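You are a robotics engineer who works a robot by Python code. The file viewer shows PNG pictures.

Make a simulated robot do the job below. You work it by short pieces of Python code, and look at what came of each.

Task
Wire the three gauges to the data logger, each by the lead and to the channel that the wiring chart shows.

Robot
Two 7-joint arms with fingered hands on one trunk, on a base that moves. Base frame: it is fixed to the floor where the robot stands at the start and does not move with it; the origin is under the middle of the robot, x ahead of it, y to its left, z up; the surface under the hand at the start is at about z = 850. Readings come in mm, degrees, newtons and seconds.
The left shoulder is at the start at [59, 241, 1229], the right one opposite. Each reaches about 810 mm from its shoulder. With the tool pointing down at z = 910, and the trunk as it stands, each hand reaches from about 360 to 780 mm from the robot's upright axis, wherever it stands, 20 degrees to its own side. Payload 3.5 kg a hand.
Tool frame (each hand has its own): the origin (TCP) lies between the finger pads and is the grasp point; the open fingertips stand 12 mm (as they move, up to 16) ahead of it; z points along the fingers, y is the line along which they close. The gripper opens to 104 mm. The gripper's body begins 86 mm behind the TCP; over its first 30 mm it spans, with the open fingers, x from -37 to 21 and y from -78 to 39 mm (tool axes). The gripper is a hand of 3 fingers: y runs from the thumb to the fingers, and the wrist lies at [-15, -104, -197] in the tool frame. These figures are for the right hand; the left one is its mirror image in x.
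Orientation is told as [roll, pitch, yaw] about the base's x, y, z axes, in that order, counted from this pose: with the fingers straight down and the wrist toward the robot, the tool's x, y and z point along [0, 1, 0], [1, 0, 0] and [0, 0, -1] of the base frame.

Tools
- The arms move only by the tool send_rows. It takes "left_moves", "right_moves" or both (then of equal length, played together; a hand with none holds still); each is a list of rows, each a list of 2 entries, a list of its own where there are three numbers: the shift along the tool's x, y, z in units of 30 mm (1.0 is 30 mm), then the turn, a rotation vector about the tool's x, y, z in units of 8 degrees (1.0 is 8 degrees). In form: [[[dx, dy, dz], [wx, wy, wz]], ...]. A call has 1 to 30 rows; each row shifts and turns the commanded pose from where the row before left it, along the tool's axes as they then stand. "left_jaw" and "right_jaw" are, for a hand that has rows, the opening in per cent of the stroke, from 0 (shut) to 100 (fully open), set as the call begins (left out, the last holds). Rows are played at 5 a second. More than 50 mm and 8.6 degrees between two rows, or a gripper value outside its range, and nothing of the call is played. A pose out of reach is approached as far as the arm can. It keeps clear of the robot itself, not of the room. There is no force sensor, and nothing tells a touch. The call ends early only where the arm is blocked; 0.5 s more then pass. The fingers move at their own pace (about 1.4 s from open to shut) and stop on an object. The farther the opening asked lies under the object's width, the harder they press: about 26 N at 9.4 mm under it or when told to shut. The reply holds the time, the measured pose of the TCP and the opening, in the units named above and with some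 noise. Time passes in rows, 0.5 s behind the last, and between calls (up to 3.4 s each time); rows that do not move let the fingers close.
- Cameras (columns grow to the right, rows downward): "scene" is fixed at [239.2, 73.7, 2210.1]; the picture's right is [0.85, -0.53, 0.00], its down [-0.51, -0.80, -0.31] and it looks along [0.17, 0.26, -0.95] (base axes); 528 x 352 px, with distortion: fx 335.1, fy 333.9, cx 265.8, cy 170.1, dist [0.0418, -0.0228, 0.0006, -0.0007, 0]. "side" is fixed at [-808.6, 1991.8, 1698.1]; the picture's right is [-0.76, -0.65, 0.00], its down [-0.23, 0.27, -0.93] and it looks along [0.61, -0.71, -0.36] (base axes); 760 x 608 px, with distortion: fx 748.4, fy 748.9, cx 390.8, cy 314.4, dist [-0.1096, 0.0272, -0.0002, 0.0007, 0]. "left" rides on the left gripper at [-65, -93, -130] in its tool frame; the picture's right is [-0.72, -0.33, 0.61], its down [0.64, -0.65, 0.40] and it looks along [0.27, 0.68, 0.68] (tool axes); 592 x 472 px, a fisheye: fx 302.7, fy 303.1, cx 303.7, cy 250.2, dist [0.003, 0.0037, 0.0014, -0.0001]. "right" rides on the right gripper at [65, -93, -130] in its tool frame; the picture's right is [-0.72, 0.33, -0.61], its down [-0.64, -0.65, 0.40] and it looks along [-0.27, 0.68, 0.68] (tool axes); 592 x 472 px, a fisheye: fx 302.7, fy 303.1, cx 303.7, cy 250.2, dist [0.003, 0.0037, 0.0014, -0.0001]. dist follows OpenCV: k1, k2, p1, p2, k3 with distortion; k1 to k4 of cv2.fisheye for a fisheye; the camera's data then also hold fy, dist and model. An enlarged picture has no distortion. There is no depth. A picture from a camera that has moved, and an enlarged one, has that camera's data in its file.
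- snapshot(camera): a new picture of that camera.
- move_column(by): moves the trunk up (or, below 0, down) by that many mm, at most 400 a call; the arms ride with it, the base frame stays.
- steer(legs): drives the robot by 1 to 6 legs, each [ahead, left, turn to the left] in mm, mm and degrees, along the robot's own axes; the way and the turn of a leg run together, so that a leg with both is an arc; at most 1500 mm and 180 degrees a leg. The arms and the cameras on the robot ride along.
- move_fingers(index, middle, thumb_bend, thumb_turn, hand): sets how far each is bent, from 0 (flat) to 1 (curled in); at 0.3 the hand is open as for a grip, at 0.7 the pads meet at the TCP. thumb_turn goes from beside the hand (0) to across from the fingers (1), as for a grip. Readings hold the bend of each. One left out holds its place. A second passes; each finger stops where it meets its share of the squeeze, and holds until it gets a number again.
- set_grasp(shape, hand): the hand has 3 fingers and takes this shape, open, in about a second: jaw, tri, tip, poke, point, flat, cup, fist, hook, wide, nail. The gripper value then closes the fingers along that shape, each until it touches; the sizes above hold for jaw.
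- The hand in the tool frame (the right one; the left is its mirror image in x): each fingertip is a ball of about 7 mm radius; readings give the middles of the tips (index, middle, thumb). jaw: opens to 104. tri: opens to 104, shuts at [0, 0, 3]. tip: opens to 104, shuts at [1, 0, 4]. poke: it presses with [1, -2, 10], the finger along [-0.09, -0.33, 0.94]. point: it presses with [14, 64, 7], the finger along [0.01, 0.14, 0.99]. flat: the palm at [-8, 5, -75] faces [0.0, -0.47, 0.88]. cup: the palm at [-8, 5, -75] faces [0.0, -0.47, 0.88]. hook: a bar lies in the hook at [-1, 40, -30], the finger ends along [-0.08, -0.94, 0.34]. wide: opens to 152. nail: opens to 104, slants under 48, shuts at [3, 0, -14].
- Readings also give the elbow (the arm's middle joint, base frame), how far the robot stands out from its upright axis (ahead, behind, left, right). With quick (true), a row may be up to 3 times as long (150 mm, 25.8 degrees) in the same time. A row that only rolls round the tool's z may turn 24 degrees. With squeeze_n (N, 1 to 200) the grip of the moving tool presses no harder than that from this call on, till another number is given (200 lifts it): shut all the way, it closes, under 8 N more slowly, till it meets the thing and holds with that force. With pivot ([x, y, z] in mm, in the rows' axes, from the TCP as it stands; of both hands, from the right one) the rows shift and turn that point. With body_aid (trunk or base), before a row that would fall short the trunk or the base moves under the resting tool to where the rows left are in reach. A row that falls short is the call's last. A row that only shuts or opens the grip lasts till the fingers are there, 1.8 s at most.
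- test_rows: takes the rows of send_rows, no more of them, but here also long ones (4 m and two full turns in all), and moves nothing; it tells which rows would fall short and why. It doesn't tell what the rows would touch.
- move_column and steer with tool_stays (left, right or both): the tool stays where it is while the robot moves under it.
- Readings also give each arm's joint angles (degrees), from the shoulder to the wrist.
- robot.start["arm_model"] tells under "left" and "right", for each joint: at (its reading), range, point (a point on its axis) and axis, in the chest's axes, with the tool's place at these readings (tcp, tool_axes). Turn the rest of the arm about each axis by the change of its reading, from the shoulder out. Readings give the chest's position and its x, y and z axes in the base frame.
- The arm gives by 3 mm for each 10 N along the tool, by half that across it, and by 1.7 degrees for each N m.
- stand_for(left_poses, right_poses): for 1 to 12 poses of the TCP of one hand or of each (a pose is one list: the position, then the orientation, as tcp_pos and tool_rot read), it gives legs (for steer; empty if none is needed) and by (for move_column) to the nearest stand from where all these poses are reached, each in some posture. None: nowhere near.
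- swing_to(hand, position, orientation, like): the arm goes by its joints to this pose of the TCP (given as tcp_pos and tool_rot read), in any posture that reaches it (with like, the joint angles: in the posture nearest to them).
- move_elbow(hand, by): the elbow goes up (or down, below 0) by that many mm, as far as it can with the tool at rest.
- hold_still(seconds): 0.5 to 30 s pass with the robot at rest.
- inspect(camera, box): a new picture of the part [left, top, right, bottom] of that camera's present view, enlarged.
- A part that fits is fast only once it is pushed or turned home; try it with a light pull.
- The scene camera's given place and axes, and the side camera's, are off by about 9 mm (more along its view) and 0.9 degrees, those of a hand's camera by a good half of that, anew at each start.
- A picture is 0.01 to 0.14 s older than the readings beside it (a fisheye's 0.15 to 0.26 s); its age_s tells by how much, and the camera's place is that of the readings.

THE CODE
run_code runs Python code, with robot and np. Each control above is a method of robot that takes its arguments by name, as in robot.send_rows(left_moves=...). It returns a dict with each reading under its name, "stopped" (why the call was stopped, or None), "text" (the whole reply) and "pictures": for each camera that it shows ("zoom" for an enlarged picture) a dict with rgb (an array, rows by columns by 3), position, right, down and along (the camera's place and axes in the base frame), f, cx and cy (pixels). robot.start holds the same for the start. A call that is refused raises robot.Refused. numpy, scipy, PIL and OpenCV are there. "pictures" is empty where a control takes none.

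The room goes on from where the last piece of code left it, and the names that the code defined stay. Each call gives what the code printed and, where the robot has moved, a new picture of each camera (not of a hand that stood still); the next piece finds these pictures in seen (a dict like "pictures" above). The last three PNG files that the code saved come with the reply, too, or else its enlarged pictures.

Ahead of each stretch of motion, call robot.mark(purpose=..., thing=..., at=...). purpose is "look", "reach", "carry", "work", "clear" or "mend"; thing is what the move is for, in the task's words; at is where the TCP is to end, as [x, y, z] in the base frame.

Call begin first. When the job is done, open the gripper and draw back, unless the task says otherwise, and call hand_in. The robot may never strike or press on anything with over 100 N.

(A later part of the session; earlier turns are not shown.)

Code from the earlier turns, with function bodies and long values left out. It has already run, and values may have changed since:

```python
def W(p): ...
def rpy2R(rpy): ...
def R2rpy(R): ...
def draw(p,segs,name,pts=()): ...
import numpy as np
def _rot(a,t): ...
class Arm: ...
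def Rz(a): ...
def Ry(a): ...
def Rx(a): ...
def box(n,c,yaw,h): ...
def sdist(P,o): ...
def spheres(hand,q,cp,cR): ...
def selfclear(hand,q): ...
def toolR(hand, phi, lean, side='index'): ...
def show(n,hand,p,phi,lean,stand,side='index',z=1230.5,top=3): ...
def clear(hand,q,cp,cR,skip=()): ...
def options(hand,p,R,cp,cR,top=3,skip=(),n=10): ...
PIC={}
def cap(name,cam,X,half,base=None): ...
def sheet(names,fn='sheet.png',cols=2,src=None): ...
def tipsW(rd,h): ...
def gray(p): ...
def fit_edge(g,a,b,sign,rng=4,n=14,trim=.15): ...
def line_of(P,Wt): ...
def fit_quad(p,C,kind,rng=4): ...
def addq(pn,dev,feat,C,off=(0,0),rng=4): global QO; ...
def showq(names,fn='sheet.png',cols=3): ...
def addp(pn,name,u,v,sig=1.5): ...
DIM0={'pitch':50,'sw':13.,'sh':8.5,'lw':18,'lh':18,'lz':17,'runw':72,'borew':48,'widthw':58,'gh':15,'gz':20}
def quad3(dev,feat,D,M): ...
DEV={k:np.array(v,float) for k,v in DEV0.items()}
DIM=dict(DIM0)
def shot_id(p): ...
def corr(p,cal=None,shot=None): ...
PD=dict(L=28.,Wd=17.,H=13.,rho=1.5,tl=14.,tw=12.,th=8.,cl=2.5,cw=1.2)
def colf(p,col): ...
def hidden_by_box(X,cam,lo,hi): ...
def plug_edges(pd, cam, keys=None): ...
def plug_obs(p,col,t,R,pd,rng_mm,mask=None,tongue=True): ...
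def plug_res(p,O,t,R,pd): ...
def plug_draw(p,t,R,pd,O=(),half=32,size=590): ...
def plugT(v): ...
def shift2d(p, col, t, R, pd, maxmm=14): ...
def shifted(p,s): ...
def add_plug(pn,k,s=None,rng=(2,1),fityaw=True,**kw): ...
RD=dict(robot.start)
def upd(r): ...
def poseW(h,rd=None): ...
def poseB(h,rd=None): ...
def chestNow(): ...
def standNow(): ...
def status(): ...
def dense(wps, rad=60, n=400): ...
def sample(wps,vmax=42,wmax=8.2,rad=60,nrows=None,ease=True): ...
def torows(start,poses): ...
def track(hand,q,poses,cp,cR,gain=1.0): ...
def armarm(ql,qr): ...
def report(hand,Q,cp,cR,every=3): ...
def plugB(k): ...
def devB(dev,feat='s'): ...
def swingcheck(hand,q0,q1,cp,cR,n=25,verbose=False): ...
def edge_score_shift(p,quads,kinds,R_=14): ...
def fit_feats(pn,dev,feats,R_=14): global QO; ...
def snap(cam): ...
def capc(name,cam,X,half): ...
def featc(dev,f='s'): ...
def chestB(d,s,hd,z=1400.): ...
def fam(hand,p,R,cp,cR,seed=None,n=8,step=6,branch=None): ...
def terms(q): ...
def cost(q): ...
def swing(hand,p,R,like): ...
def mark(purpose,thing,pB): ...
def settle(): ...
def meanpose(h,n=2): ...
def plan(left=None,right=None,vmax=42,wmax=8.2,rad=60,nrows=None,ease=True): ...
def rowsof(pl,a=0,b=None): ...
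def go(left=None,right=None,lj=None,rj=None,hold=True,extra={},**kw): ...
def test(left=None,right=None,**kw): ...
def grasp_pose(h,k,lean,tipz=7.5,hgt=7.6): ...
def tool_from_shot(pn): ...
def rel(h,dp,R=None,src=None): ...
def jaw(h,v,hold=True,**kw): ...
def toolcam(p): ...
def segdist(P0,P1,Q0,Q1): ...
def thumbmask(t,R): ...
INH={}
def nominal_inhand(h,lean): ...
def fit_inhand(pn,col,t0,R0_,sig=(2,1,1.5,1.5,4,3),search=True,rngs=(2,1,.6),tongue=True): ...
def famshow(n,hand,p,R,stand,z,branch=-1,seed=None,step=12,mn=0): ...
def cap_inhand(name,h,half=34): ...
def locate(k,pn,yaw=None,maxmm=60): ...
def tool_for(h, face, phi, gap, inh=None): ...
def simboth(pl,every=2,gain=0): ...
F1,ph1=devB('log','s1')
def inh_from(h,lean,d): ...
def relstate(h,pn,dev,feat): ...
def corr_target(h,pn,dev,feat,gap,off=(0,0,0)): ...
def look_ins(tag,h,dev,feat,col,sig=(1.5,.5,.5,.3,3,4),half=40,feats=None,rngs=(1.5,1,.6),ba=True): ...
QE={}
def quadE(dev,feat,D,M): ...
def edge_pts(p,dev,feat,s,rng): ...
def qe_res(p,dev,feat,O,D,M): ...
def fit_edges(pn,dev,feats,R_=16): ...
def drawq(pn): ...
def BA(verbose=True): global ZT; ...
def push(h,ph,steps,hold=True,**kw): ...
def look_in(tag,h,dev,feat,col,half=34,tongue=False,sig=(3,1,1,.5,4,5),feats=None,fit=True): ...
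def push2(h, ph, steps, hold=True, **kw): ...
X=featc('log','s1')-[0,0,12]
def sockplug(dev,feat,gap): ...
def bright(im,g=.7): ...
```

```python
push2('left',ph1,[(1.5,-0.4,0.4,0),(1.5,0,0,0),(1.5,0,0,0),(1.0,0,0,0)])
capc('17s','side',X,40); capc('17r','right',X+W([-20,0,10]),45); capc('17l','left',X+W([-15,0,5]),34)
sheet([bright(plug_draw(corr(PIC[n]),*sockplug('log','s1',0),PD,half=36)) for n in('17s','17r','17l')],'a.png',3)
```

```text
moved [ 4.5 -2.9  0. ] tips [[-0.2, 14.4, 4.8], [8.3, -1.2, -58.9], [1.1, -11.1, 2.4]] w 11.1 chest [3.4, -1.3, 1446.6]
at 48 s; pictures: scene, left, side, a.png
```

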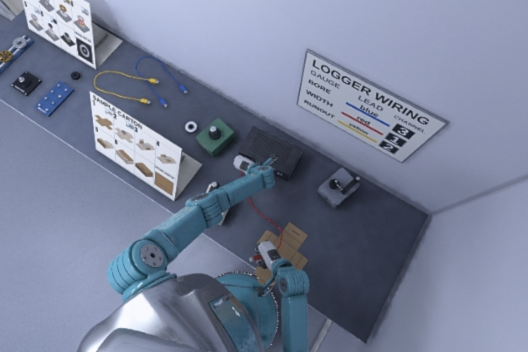

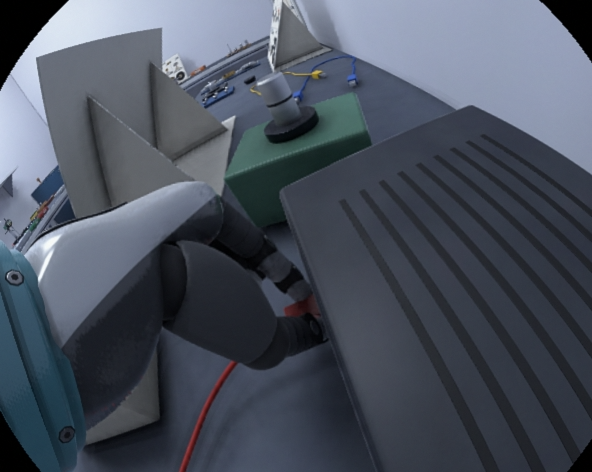

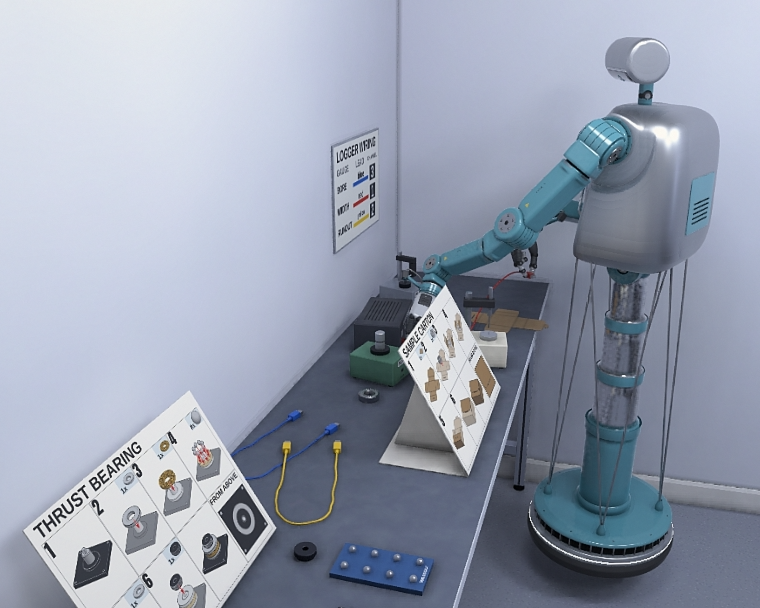

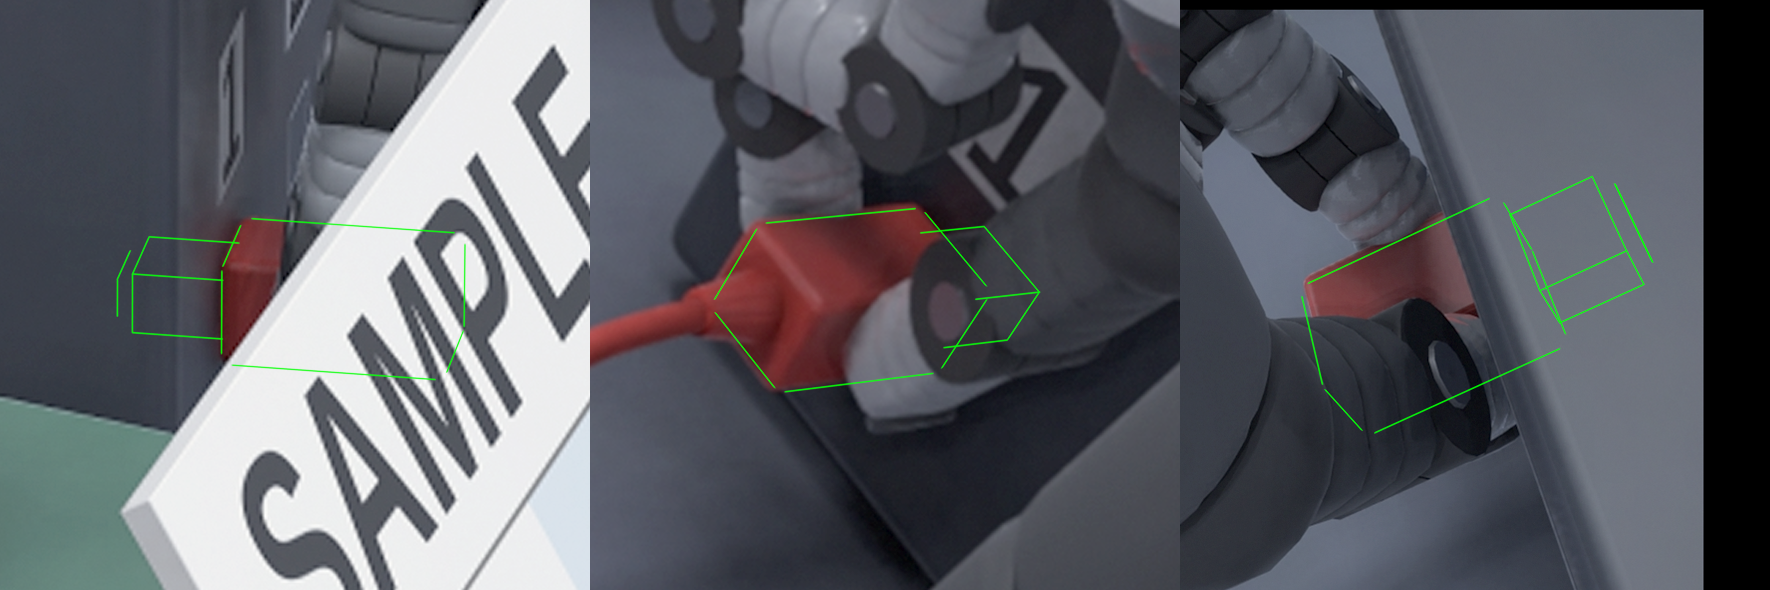

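```python
push2('left',ph1,[(1.0,0,0,0),(0,0,0,0),(-4.5,0.5,0,0),(-5,0.5,0,0),(-3,0,0,0),(-1,0,0,0)])
capc('18s','side',X,40); capc('18r','right',X+W([-20,0,10]),45); capc('18l','left',X+W([-15,0,5]),34)
sheet([bright(plug_draw(corr(PIC[n]),*sockplug('log','s1',0),PD,half=36)) for n in('18s','18r','18l')],'a.png',3)
```

```text
moved [-2.6  1.4  1. ] tips [[-0.6, 14.1, 3.9], [8.3, -1.2, -58.9], [1.6, -10.3, 2.0]] w 10.5 chest [5.5, 0.4, 1445.2]
at 50 s; pictures: scene, side, a.png
```

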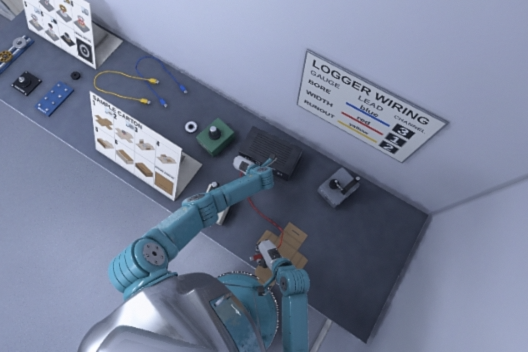

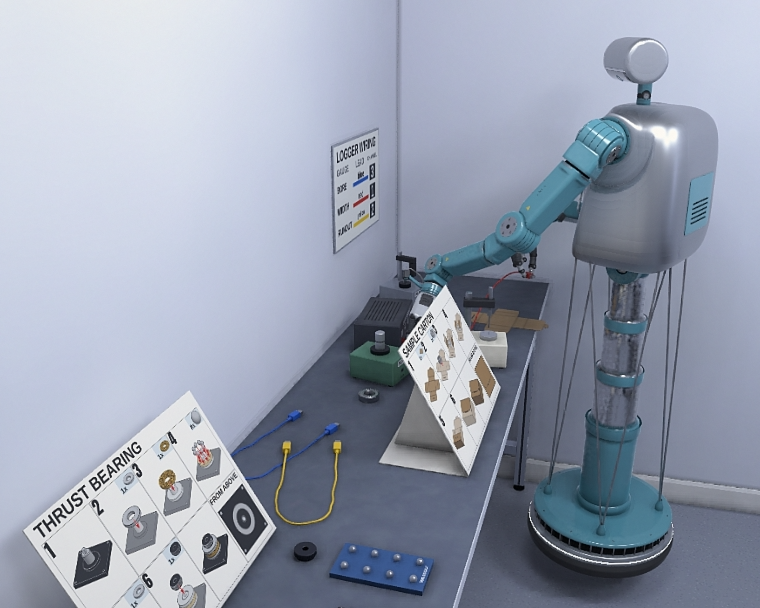

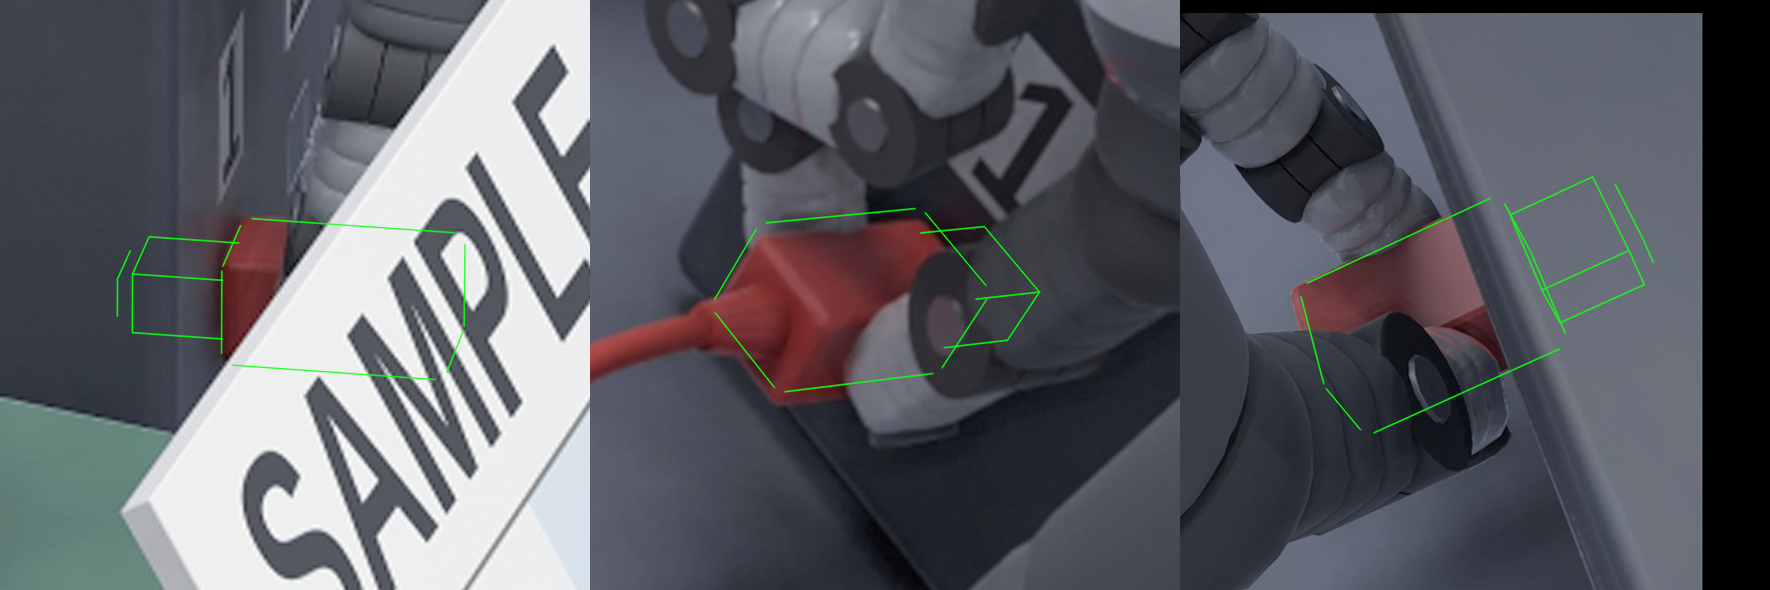

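```python
capc('18r_w','right',featc('width'),45); fit_edges('18r_w','width',['s','lab'],R_=20)
capc('18r_log','right',featc('log','s3'),60); 
sheet([drawq('18r_w'),PIC['18r_log']['rgb']],'a.png')
pl_,Rl=meanpose('left')
wl=[(pl_+[-14,0,55],Rl),((545,215,1130),toolR('left',335,15)),((520,130,1250),toolR('left',280,10))]
pl=plan(left=wl,vmax=42,rad=50); Q=simboth(pl)
```

```text
18r_w shift [-6.  6.] 10.0 [('s', [-5.7, 7.2], 40, 0.36), ('lab', [-7.9, 3.3], 30, 0.2)]
left True
   left 0 [ 25.  25. -25.  52. -10. -85. 142.] (44, 'logger', 23) self 134 elbow [ 299.  252. 1200.]
   left 2 [  16.   33.  -22.   82.   -5. -100.  134.] (57, 'widthpin', 10) self 167 elbow [ 276.  308. 1202.]
   left 4 [  13.   41.  -20.  104.    1. -108.  123.] (96, 'widthpin', 10) self 193 elbow [ 274.  346. 1220.]
   left 6 [  13.   47.  -18.  119.    9. -113.  113.] (138, 'widthpin', 10) self 213 elbow [ 284.  369. 1243.]
   left 8 [  16.   51.  -17.  126.   16. -112.  103.] (157, 'widthpin', 7) self 203 elbow [ 293.  382. 1262.]
   left 10 [  19.   55.  -16.  131.   24. -109.   92.] (172, 'widthpin', 7) self 193 elbow [ 303.  390. 1281.]
   left 12 [  24.   57.  -15.  133.   34. -106.   81.] (178, 'sign', 7) self 191 elbow [ 316.  391. 1297.]
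   left 14 [  27.   57.  -14.  133.   39. -104.   74.] (179, 'sign', 7) self 192 elbow [ 323.  389. 1305.]
armarm [133, 140, 147, 150, 161, 180, 201, 212, 206, 201, 198, 197, 199, 200, 202]
every row is in reach
left fingertips at the last pose, as now bent (base frame): [[427.0, 344.0, 1246.0], [403.0, 351.0, 1307.0], [406.0, 332.0, 1248.0]]
at 50 s; pictures: scene, side, a.png
```

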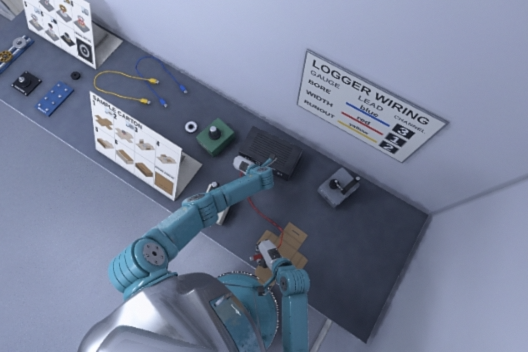

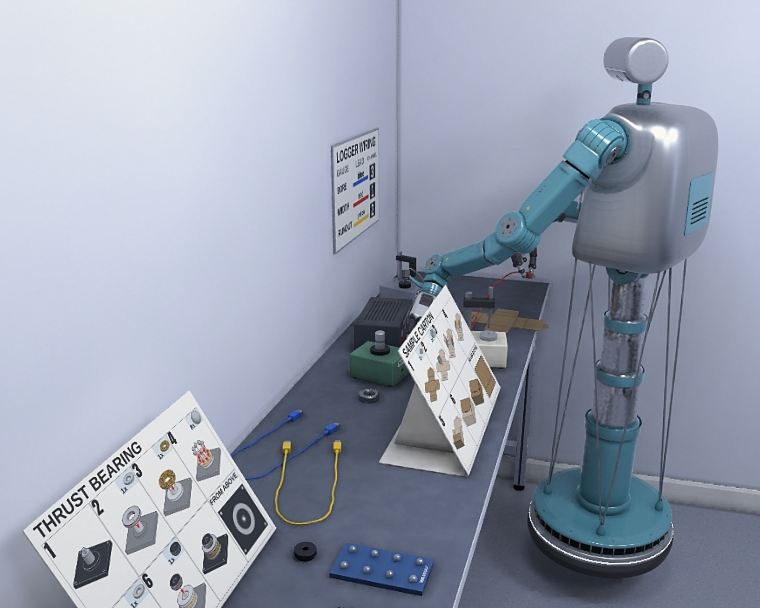

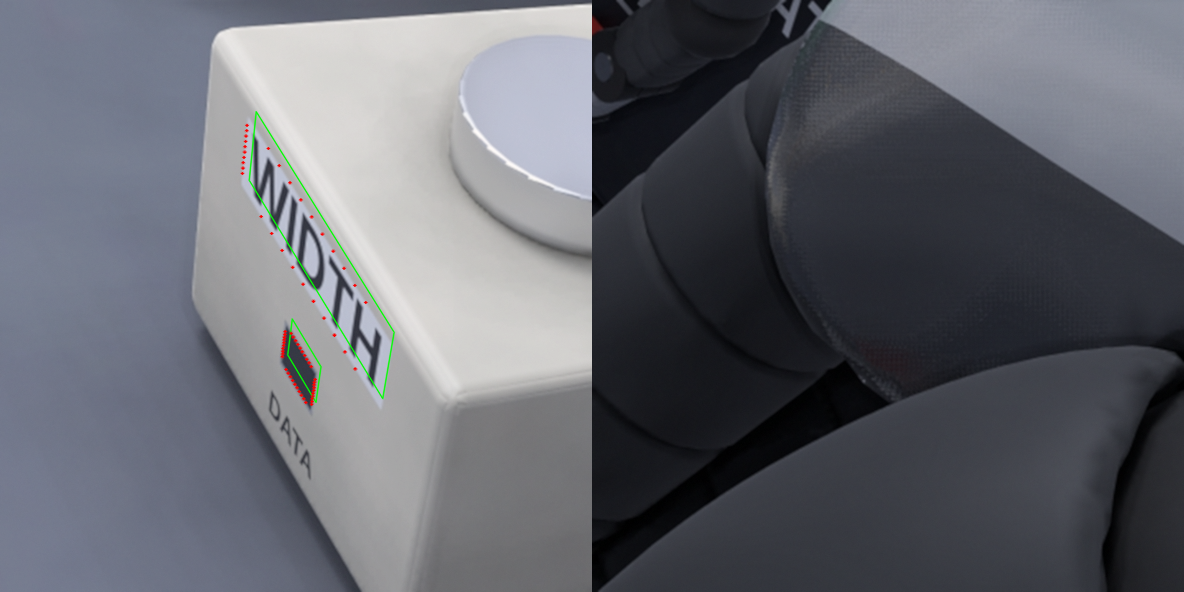

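```python
_edge_pts0=edge_pts
def edge_pts(p,dev,feat,s,rng):
    if dev[:5]=='width' and feat=='lab':
        q=dict(p); I=p['rgb'].astype(float); q['rgb']=np.repeat((4*(I[...,2]-I[...,0]))[...,None],3,2); return _edge_pts0(q,dev,feat,s,rng)
    return _edge_pts0(p,dev,feat,s,rng)
DIM['widthw']=DIM0['widthw']=60.
fit_edges('18r_w','width',['s','lab'],R_=20)
mark('clear','red lead',wl[-1][0])
jaw('left',28,hold=False); print(RD['left_gripper_width'],RD['left_fingertips'])
pl_,Rl=meanpose('left',1); wl[0]=(pl_+[-14,0,55],Rl)
go(left=wl,vmax=42,rad=50); status()
capc('19s','side',X,60); capc('19r','right',X+W([-20,0,10]),60); capc('19c','scene',X,80); capc('19l','left',X,50)
sheet([bright(plug_draw(corr(PIC[n]),*sockplug('log','s1',0),PD,half=40)) for n in('19s','19r','19c','19l')],'a.png',2)
```

```text
18r_w shift [-5.  8.] 11.3 [('s', [-5.7, 7.2], 40, 0.31), ('lab', [-4.5, 8.8], 40, 0.42)]
31.4 [[0.0, 21.3, 3.6], [9.1, -3.3, -48.6], [0.0, -21.6, 1.8]]
t 55.3 stopped None stand [  1.6   1.1 -25.3] chest [5.0, 0.5, 1446.4] tilt 0.8
left [ 518.3  126.6 1249.7] [-9.6 -0.1 10.3] w 31.3 q [  28.   57.  -16.  133.   39. -105.   76.] elbow [ 323.6  388.4 1311. ] clear (181, 'sign', 7) tips [[0.0, 21.3, 3.6], [9.6, -3.1, -47.4], [0.0, -21.6, 1.8]]
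right [ 297.8   21.5 1031.9] [20.1 -0.2 45.5] w 11.9 q [ 22.  -1. -56.  91.  43. -70.  -7.] elbow [  48.4 -256.4 1175.3] clear (155, 'sidewall', 7) tips [[0.8, 10.8, 3.6], [-8.3, -2.0, -58.9], [0.9, -15.7, 2.4]]
at 55 s; pictures: scene, left, side, a.png
```

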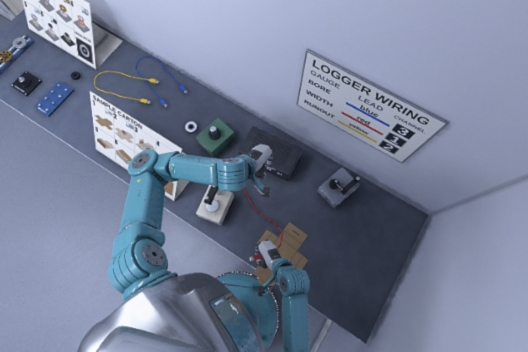

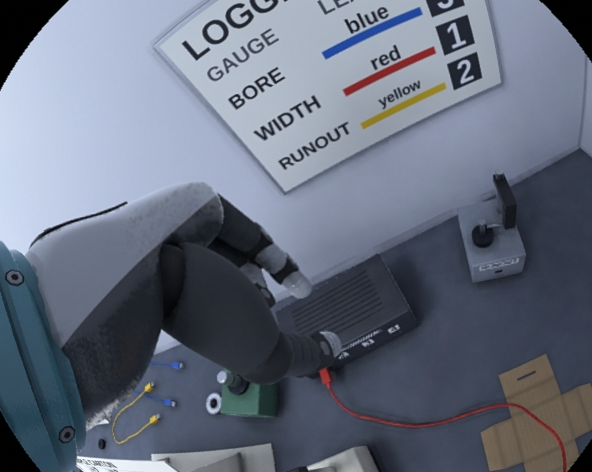

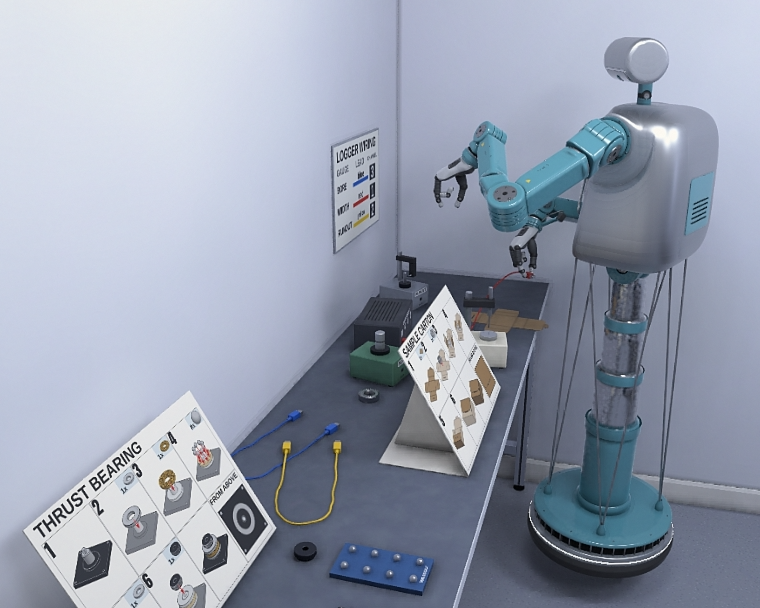

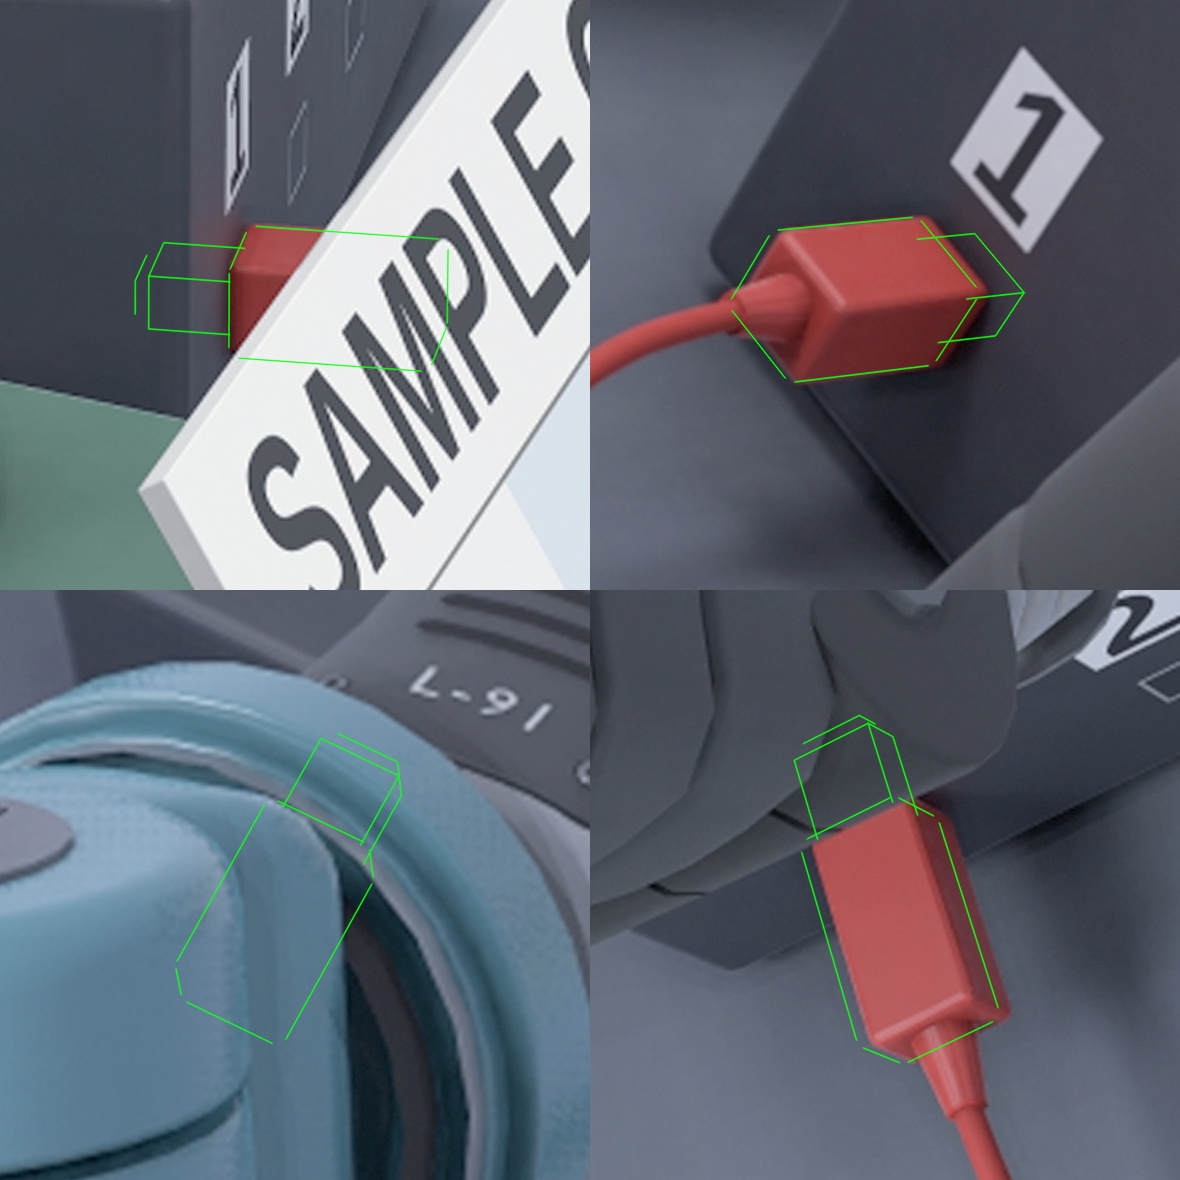

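```python
capc('19l_log','left',featc('log','s3')+W([0,-20,0]),60); fit_edges('19l_log','log',['s3','s4','l3','l4'])
capc('19l_run','left',featc('run'),50); fit_edges('19l_run','run',['s','lab'])
capc('19l_bore','left',featc('bore'),50); fit_edges('19l_bore','bore',['s','lab'],R_=20)
capc('19r_log','right',featc('log','s1'),45); fit_edges('19r_log','log',['l1'])
capc('19r_w','right',featc('width'),45); fit_edges('19r_w','width',['s','lab'],R_=20)
capc('19r_bore','right',featc('bore'),50)
BA()
sheet([drawq(n) for n in('19l_log','19l_run','19l_bore','19r_log','19r_w','19r_bore')],'a.png',3)
def leg_to(d,s,hd):
    d0,s0_,h0=standNow(); th=np.radians(hd-h0); v=Rz(-h0-np.degrees(th)/2)@np.array([d-d0,s-s0_,0]); k=1 if abs(th)<1e-6 else (th/2)/np.sin(th/2)
    return [float(v[0]*k),float(v[1]*k),float(hd-h0)]
print(leg_to(-200,440,8),devB('width'))
for stand in[(-200,440,8)]:
    famshow('hold','right',*meanpose('right'),stand,1446,mn=3)
    famshow('Wpre','right',(275,262,888),toolR('right',10,20),stand,1446,mn=3)
    famshow('W','right',(315,273,888),toolR('right',10,20),stand,1446,mn=3)
```

```text
19l_log shift [6. 0.] 14.9 [('s3', [6.3, 0.2], 40, 0.2), ('s4', [6.3, -0.0], 40, 0.17), ('l3', [6.2, -0.2], 40, 0.11), ('l4', [6.1, -0.5], 40, 0.09)]
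19l_run shift [ 7. -1.] 15.0 [('s', [6.9, -0.8], 40, 0.36), ('lab', [6.5, -1.3], 40, 0.3)]
19l_bore shift [11.  1.] 6.2 [('s', [7.5, 1.1], 32, 0.3), ('lab', [10.3, 0.7], 39, 0.73)]
19r_log shift [ 3. -1.] 15.0 [('l1', [3.8, 0.6], 40, 0.39)]
19r_w shift [3. 2.] 10.8 [('s', [2.4, 2.0], 40, 0.5), ('lab', [2.2, 0.8], 30, 0.27)]
left [-0.14 -0.3   0.68  0.61 -0.2   0.12] +- [0.34 0.36 0.43 0.06 0.05 0.05]
right [-0.72  3.42  4.89 -0.08 -0.37 -0.1 ] +- [0.49 0.63 0.51 0.08 0.06 0.07]
scene [2.58 7.29 3.25 0.18 0.31 0.52] +- [2.55 2.16 0.91 0.09 0.11 0.05]
side [-5.81  0.42 -9.99  0.28 -0.07  0.03] +- [1.63 1.21 1.71 0.03 0.04 0.04]
bore [313.75 656.9  882.03  12.86] +- [0.42 0.51 0.51 0.22]
log [473.33 448.38 882.05  30.45] +- [0.31 0.26 0.51 0.05]
run [617.94 200.94 882.2    7.92] +- [0.33 0.3  0.53 0.11]
width [175.53 380.4  882.13  35.35] +- [0.37 0.45 0.56 0.14]
{'pitch': 50.04, 'sw': 12.94, 'sh': 8.83, 'lw': 18.07, 'lh': 19.06, 'lz': 24.28, 'runw': 72.1, 'borew': 49.91, 'widthw': 59.64, 'gh': 14.99, 'gz': 25.19, 'rw': 13.7, 'rh': 9.54} ZT 850.31 it 4
shot max [0.63 0.91 0.64 0.09 0.18 0.21]
[-269.117167892394, 409.3099413819437, 33.3] (array([321.3, 268.9, 882.1]), np.float64(10.052085806732375))
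hold (-200, 440, 8) 1446 31
    [ 59.  43. -93.   6. 154. -80. -85.] el [  82.   52. 1319.] (234, 'bench', 23) self 195
    [ 57.  42. -58.   6. 121. -81. -84.] el [  85.   51. 1326.] (234, 'bench', 23) self 197
    [ 55.  41. -24.   6.  87. -83. -83.] el [  86.   47. 1333.] (234, 'bench', 23) self 200
    [ 55.  40.   2.   6.  62. -84. -84.] el [  84.   42. 1336.] (234, 'bench', 23) self 203
    [ 55.  39.  19.   5.  45. -84. -84.] el [  82.   38. 1338.] (234, 'bench', 23) self 206
Wpre (-200, 440, 8) 1446 16
    [ 14.   3. -28.  66. -33. -79. 128.] el [ -50.  214. 1159.] (67, 'width', 23) self 29
    [ 19.  11. -43.  66. -20. -83. 137.] el [ -25.  185. 1169.] (67, 'width', 23) self 64
    [ 26.  16. -59.  66.  -7. -85. 146.] el [   3.  165. 1186.] (67, 'width', 23) self 91
    [ 38.  20. -83.  66.  11. -85. 160.] el [  46.  153. 1218.] (67, 'width', 23) self 109
    [ 47.  20. -99.  66.  23. -82. 168.] el [  73.  158. 1243.] (67, 'width', 23) self 115
W (-200, 440, 8) 1446 18
    [ 25.   3. -35.  52. -26. -76. 133.] el [  -0.  225. 1182.] (37, 'width', 23) self 31
    [ 30.   8. -52.  52. -12. -79. 141.] el [  20.  206. 1193.] (37, 'width', 23) self 61
    [ 36.  12. -68.  52.   2. -79. 149.] el [  42.  194. 1209.] (37, 'width', 23) self 78
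    [ 47.  14. -93.  52.  22. -77. 160.] el [  74.  192. 1239.] (37, 'width', 23) self 93
    [  54.   12. -110.   52.   35.  -73.  167.] el [  93.  200. 1260.] (37, 'width', 23) self 97
at 55 s; pictures: a.png
```

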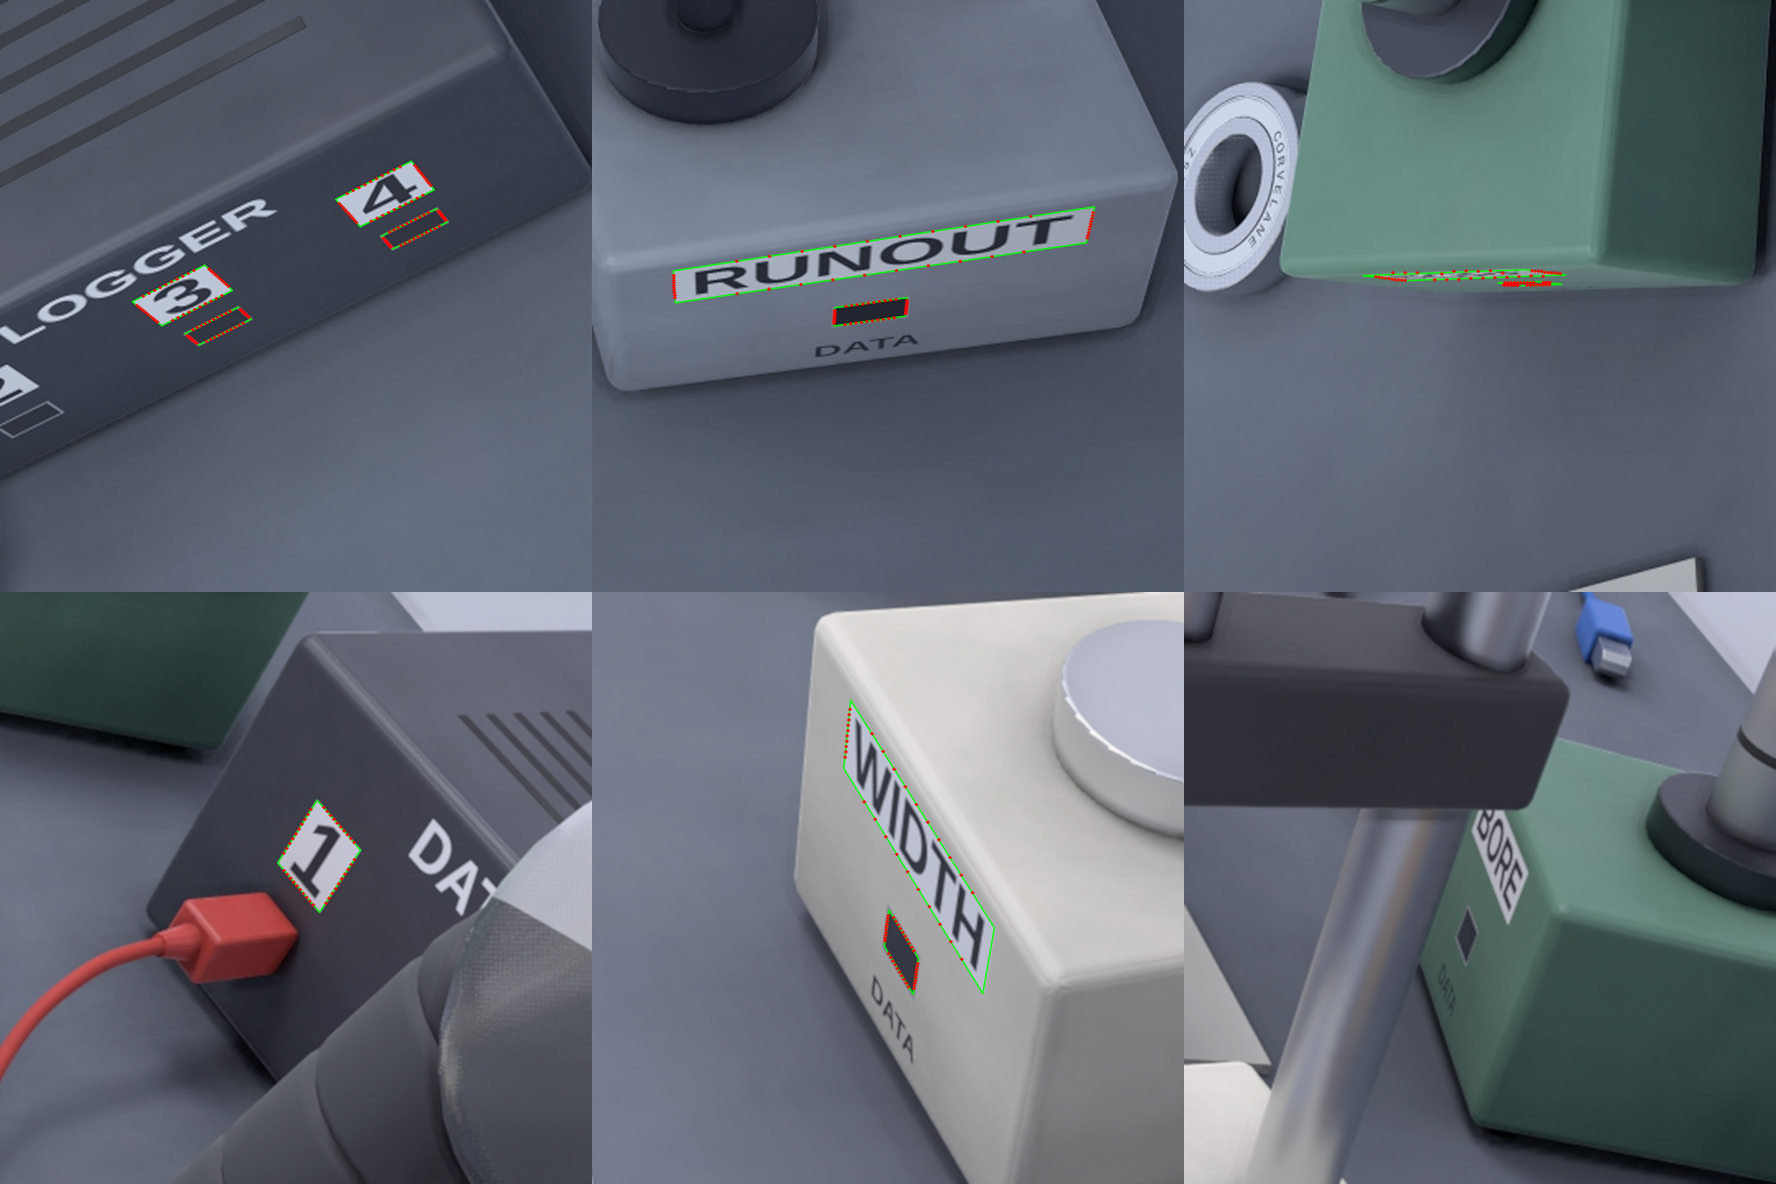

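```python
for k in list(QE):
    if k[0]=='19l_bore': QE.pop(k)
fit_edges('19r_bore','bore',['s']); BA(False)
for stand in[(-180,400,6),(-190,400,0)]:
    famshow('hold','right',*meanpose('right'),stand,1446,mn=3,step=25)
    famshow('mid','right',(240,160,960),toolR('right',60,20),stand,1446,mn=3,step=20)
    famshow('Wpre','right',(275,262,888),toolR('right',10,20),stand,1446,mn=3)
    famshow('W','right',(315,273,888),toolR('right',10,20),stand,1446,mn=3)
```

```text
19r_bore shift [0. 0.] 11.7 [('s', [-0.4, -0.5], 40, 0.36)]
hold (-180, 400, 6) 1446 17
    [ 33.  28.  25.  49.  49. -97. -66.] el [  43.   30. 1239.] (234, 'bench', 23) self 164
    [ 30.  34.   9.  49.  65. -90. -62.] el [  30.    5. 1247.] (234, 'bench', 23) self 182
    [ 30.  41.  -7.  49.  81. -83. -60.] el [  23.  -19. 1262.] (234, 'bench', 23) self 200
    [ 45.  56. -60.  49. 124. -64. -64.] el [  31.  -59. 1323.] (234, 'bench', 23) self 233
    [ 62.  58. -97.  49. 150. -57. -72.] el [  49.  -61. 1358.] (234, 'bench', 23) self 237
mid (-180, 400, 6) 1446 14
    [-13.   6.   4. 107.  -1. -54.  42.] el [-171.  128. 1147.] (160, 'width', 23) self 54
    [ -7.  36. -24. 107.  -3. -55.  84.] el [-123.   -6. 1195.] (160, 'width', 23) self 142
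    [ 17.  55. -63. 107.  -3. -56. 117.] el [ -41.  -60. 1264.] (160, 'width', 23) self 146
    [ 39.  58. -91. 107.  -3. -57. 133.] el [   6.  -63. 1302.] (160, 'width', 23) self 146
    [  71.   50. -134.  107.   -2.  -58.  158.] el [  79.  -32. 1358.] (160, 'width', 23) self 146
Wpre (-180, 400, 6) 1446 15
    [ 20.   4. -46.  63. -23. -85. 139.] el [ -15.  173. 1168.] (67, 'width', 23) self 31
    [ 27.   9. -61.  63.  -9. -88. 148.] el [  13.  154. 1182.] (67, 'width', 23) self 59
    [ 30.  11. -69.  63.  -3. -88. 152.] el [  28.  148. 1191.] (67, 'width', 23) self 70
    [ 34.  12. -77.  63.   4. -88. 157.] el [  42.  144. 1201.] (67, 'width', 23) self 76
    [ 43.  13. -93.  63.  17. -87. 165.] el [  70.  144. 1224.] (67, 'width', 23) self 85
W (-180, 400, 6) 1446 17
    [ 31.   2. -54.  48. -14. -81. 143.] el [  30.  195. 1194.] (37, 'width', 23) self 30
    [ 37.   5. -70.  48.   0. -81. 150.] el [  51.  184. 1208.] (37, 'width', 23) self 50
    [ 43.   6. -87.  48.  15. -81. 158.] el [  72.  181. 1226.] (37, 'width', 23) self 61
    [ 46.   6. -95.  48.  22. -79. 161.] el [  82.  182. 1235.] (37, 'width', 23) self 66
    [  53.    5. -111.   48.   36.  -76.  168.] el [  99.  190. 1255.] (37, 'width', 23) self 70
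hold (-190, 400, 0) 1446 15
    [ 49.  23.  27.  28.  34. -91. -75.] el [  54.   32. 1287.] (234, 'bench', 23) self 157
    [ 52.  19.  43.  28.  16. -93. -79.] el [  61.   42. 1290.] (234, 'bench', 23) self 152
    [ 55.  17.  60.  28.  -1. -93. -83.] el [  69.   49. 1297.] (234, 'bench', 23) self 149
    [ 56.  40. -61.  28. 117. -72. -70.] el [  42.  -14. 1317.] (234, 'bench', 23) self 189
    [ 65.  41. -97.  28. 149. -67. -75.] el [  50.  -17. 1337.] (234, 'bench', 23) self 193
mid (-190, 400, 0) 1446 14
    [ -6.   3.   1. 101.  -1. -54.  38.] el [-171.  144. 1143.] (160, 'width', 23) self 38
    [  2.  32. -30. 101.  -0. -55.  78.] el [-135.   10. 1185.] (160, 'width', 23) self 139
    [ 27.  49. -69. 101.   1. -54. 111.] el [ -61.  -49. 1255.] (160, 'width', 23) self 157
    [ 48.  50. -98. 101.   1. -54. 129.] el [ -13.  -54. 1300.] (160, 'width', 23) self 157
    [  76.   39. -139.  101.    2.  -53.  160.] el [  64.  -16. 1367.] (160, 'width', 23) self 157
Wpre (-190, 400, 0) 1446 16
    [ 32.   2. -66.  52.  -8. -82. 146.] el [  -0.  175. 1196.] (67, 'width', 23) self 32
    [ 39.   4. -82.  52.   6. -82. 154.] el [  23.  166. 1213.] (67, 'width', 23) self 48
    [ 43.   4. -90.  52.  13. -82. 158.] el [  34.  165. 1223.] (67, 'width', 23) self 53
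    [ 46.   4. -98.  52.  21. -81. 162.] el [  45.  166. 1233.] (67, 'width', 23) self 58
    [  53.    2. -114.   52.   35.  -77.  169.] el [  65.  175. 1255.] (67, 'width', 23) self 63
W (-190, 400, 0) 1446 18
    [ 46.  -7. -92.  28.  19. -70. 153.] el [  42.  226. 1240.] (37, 'width', 23) self 23
    [  50.   -8. -109.   28.   35.  -68.  157.] el [  50.  228. 1250.] (37, 'width', 23) self 28
    [  52.   -9. -117.   28.   43.  -67.  159.] el [  54.  231. 1255.] (37, 'width', 23) self 29
    [  54.  -10. -126.   28.   51.  -65.  160.] el [  57.  234. 1260.] (37, 'width', 23) self 30
    [  57.  -13. -142.   28.   67.  -61.  163.] el [  61.  243. 1268.] (37, 'width', 23) self 30
at 55 s; pictures: none, as the robot has not moved
```

```python
mark('carry','red lead',meanpose('right')[0])
leg=leg_to(-185,415,8); print(leg)
r=upd(robot.steer(legs=[leg],tool_stays='right')); print(r['stopped']); settle(); status()
INH['right']=inh_from('right',20,[0,2,0,0,0,0])
cap_inhand('20r','right'); a=fit_inhand('20r','red',*INH['right'],sig=(1.5,1,1,2,4,6)); INH['right']=a[:2]; sheet([a[2]],'a.png',1)
```

```text
[-250.26359594542532, 386.5310255764413, 33.3]
None
t 65.7 stopped None stand [-181.1  419.     8. ] chest [-340.1, 301.9, 1445.8] tilt 0.7
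left [ 177.6  808.  1248.2] [-9.6 -0.1 43.8] w 31.3 q [  28.   57.  -16.  133.   39. -105.   76.] elbow [-126.5  920.7 1307.5] clear (337, 'sign', 23) tips [[0.0, 21.3, 3.6], [9.6, -3.1, -47.4], [0.0, -21.6, 1.8]]
right [ 302.    25.9 1031.4] [20.   0.  45.8] w 11.4 q [ 30.  47. -14.  46.  90. -80. -62.] elbow [  34.5  -16.3 1277.4] clear (232, 'bench', 23) tips [[0.8, 10.8, 3.6], [-8.3, -2.0, -58.9], [1.1, -15.7, 3.2]]
20r delta(plug axes) xyz [ 0.2  -0.38 -0.47] roll,pitch(down+),yaw [ 2.01 -2.31  0.6 ] n 88 med 0.18 t [13.78 -1.12  9.88]
at 66 s; pictures: scene, right, left, side, a.png
```

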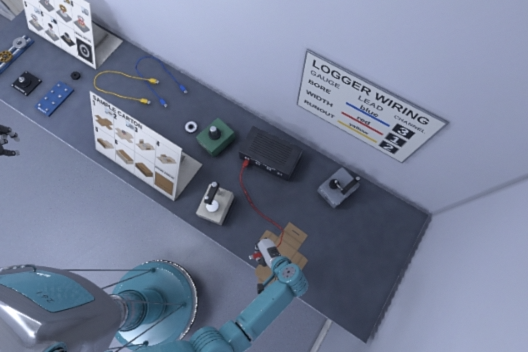

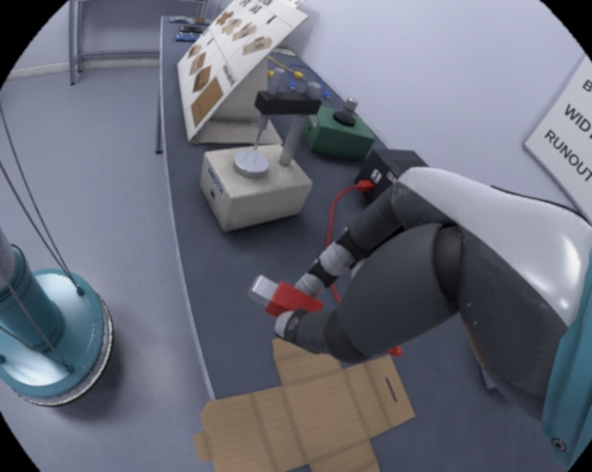

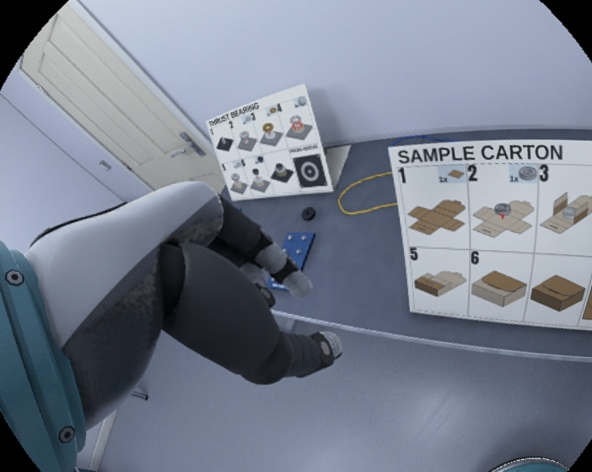

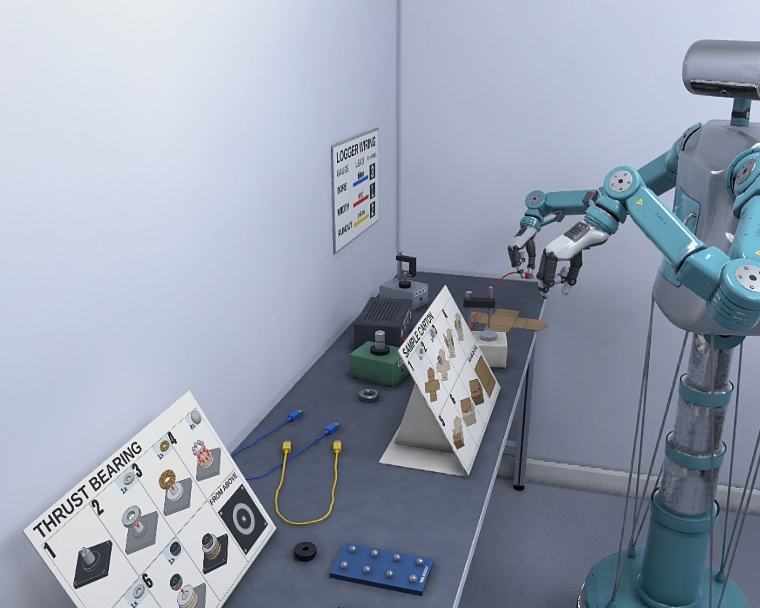

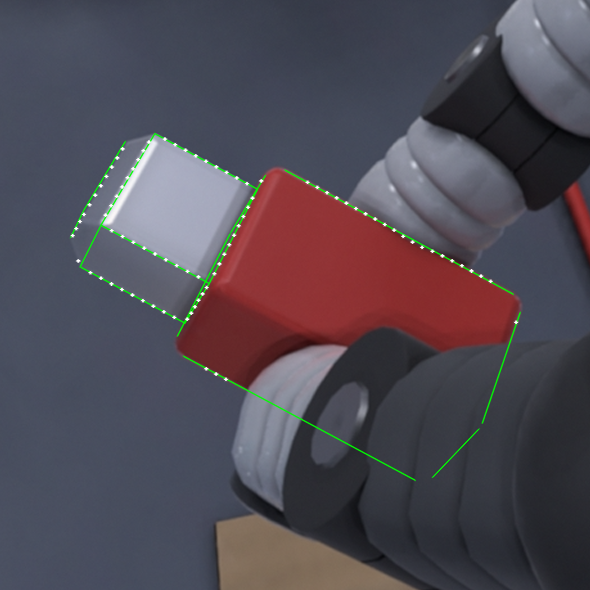

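```python
capc('20r_w','right',featc('width'),45); fit_edges('20r_w','width',['s','lab'],R_=35)
capc('20r_log','right',featc('log','s1'),45); fit_edges('20r_log','log',['l1'],R_=35)
Fw,phw=devB('width'); pe,Re=tool_for('right',Fw,phw,30)
print(pe,R2rpy(Re))
wr=[((245,150,985),toolR('right',70,20)),((268,228,905),Re),(pe,Re)]
pl=plan(right=wr,vmax=40,rad=50); Q=simboth(pl)
sheet([drawq('20r_w'),drawq('20r_log')],'a.png')
```

```text
20r_w shift [-4.  3.] 10.9 [('s', [-4.2, 2.2], 40, 0.23), ('lab', [-3.4, 3.7], 40, 0.19)]
20r_log shift [-6.  2.] 15.0 [('l1', [-5.5, 4.0], 40, 0.04)]
[276.  260.1 887.5] [ 17.7  -2.  -80.5]
right True
   right 0 [ 24.  48. -12.  54.  91. -75. -55.] (230, 'bench', 23) self 220 elbow [  13.  -21. 1269.]
   right 2 [  6.  51.  -6.  76.  88. -57. -31.] (219, 'bench', 23) self 228 elbow [ -47.  -40. 1255.]
   right 4 [ -6.  51.  -6.  92.  71. -43.  -0.] (200, 'widtharm', 23) self 229 elbow [ -87.  -47. 1251.]
   right 6 [-13.  42.  -3. 104.  39. -44.  33.] (181, 'widtharm', 23) self 204 elbow [-121.  -21. 1221.]
   right 8 [-15.  26.  -0. 110.  13. -53.  49.] (164, 'widtharm', 23) self 148 elbow [-150.   46. 1176.]
   right 10 [-12.  10.  -0. 107. -10. -58.  61.] (146, 'widtharm', 23) self 75 elbow [-155.  125. 1150.]
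   right 12 [ -8.  -4.   1. 100. -32. -60.  74.] (116, 'widtharm', 24) self 3 elbow [-144.  200. 1144.]
   right 14 [ -1. -14.   3.  88. -51. -63.  92.] (80, 'widtharm', 24) self -48 elbow [-117.  256. 1152.]
   right 16 [  8. -19.   4.  69. -64. -67. 112.] (68, 'widtharm', 24) self -72 elbow [ -75.  287. 1165.]
   right 17 [  9. -19.   4.  66. -65. -67. 115.] (65, 'width', 23) self -74 elbow [ -68.  290. 1168.]
armarm [385, 385, 385, 385, 385, 385, 385, 385, 385, 385, 385, 385, 385, 379, 372, 365, 361, 360]
every row is in reach
right fingertips at the last pose, as now bent (base frame): [[147.0, 345.0, 884.0], [115.0, 341.0, 941.0], [132.0, 366.0, 884.0]]
at 66 s; pictures: scene, side, a.png
```

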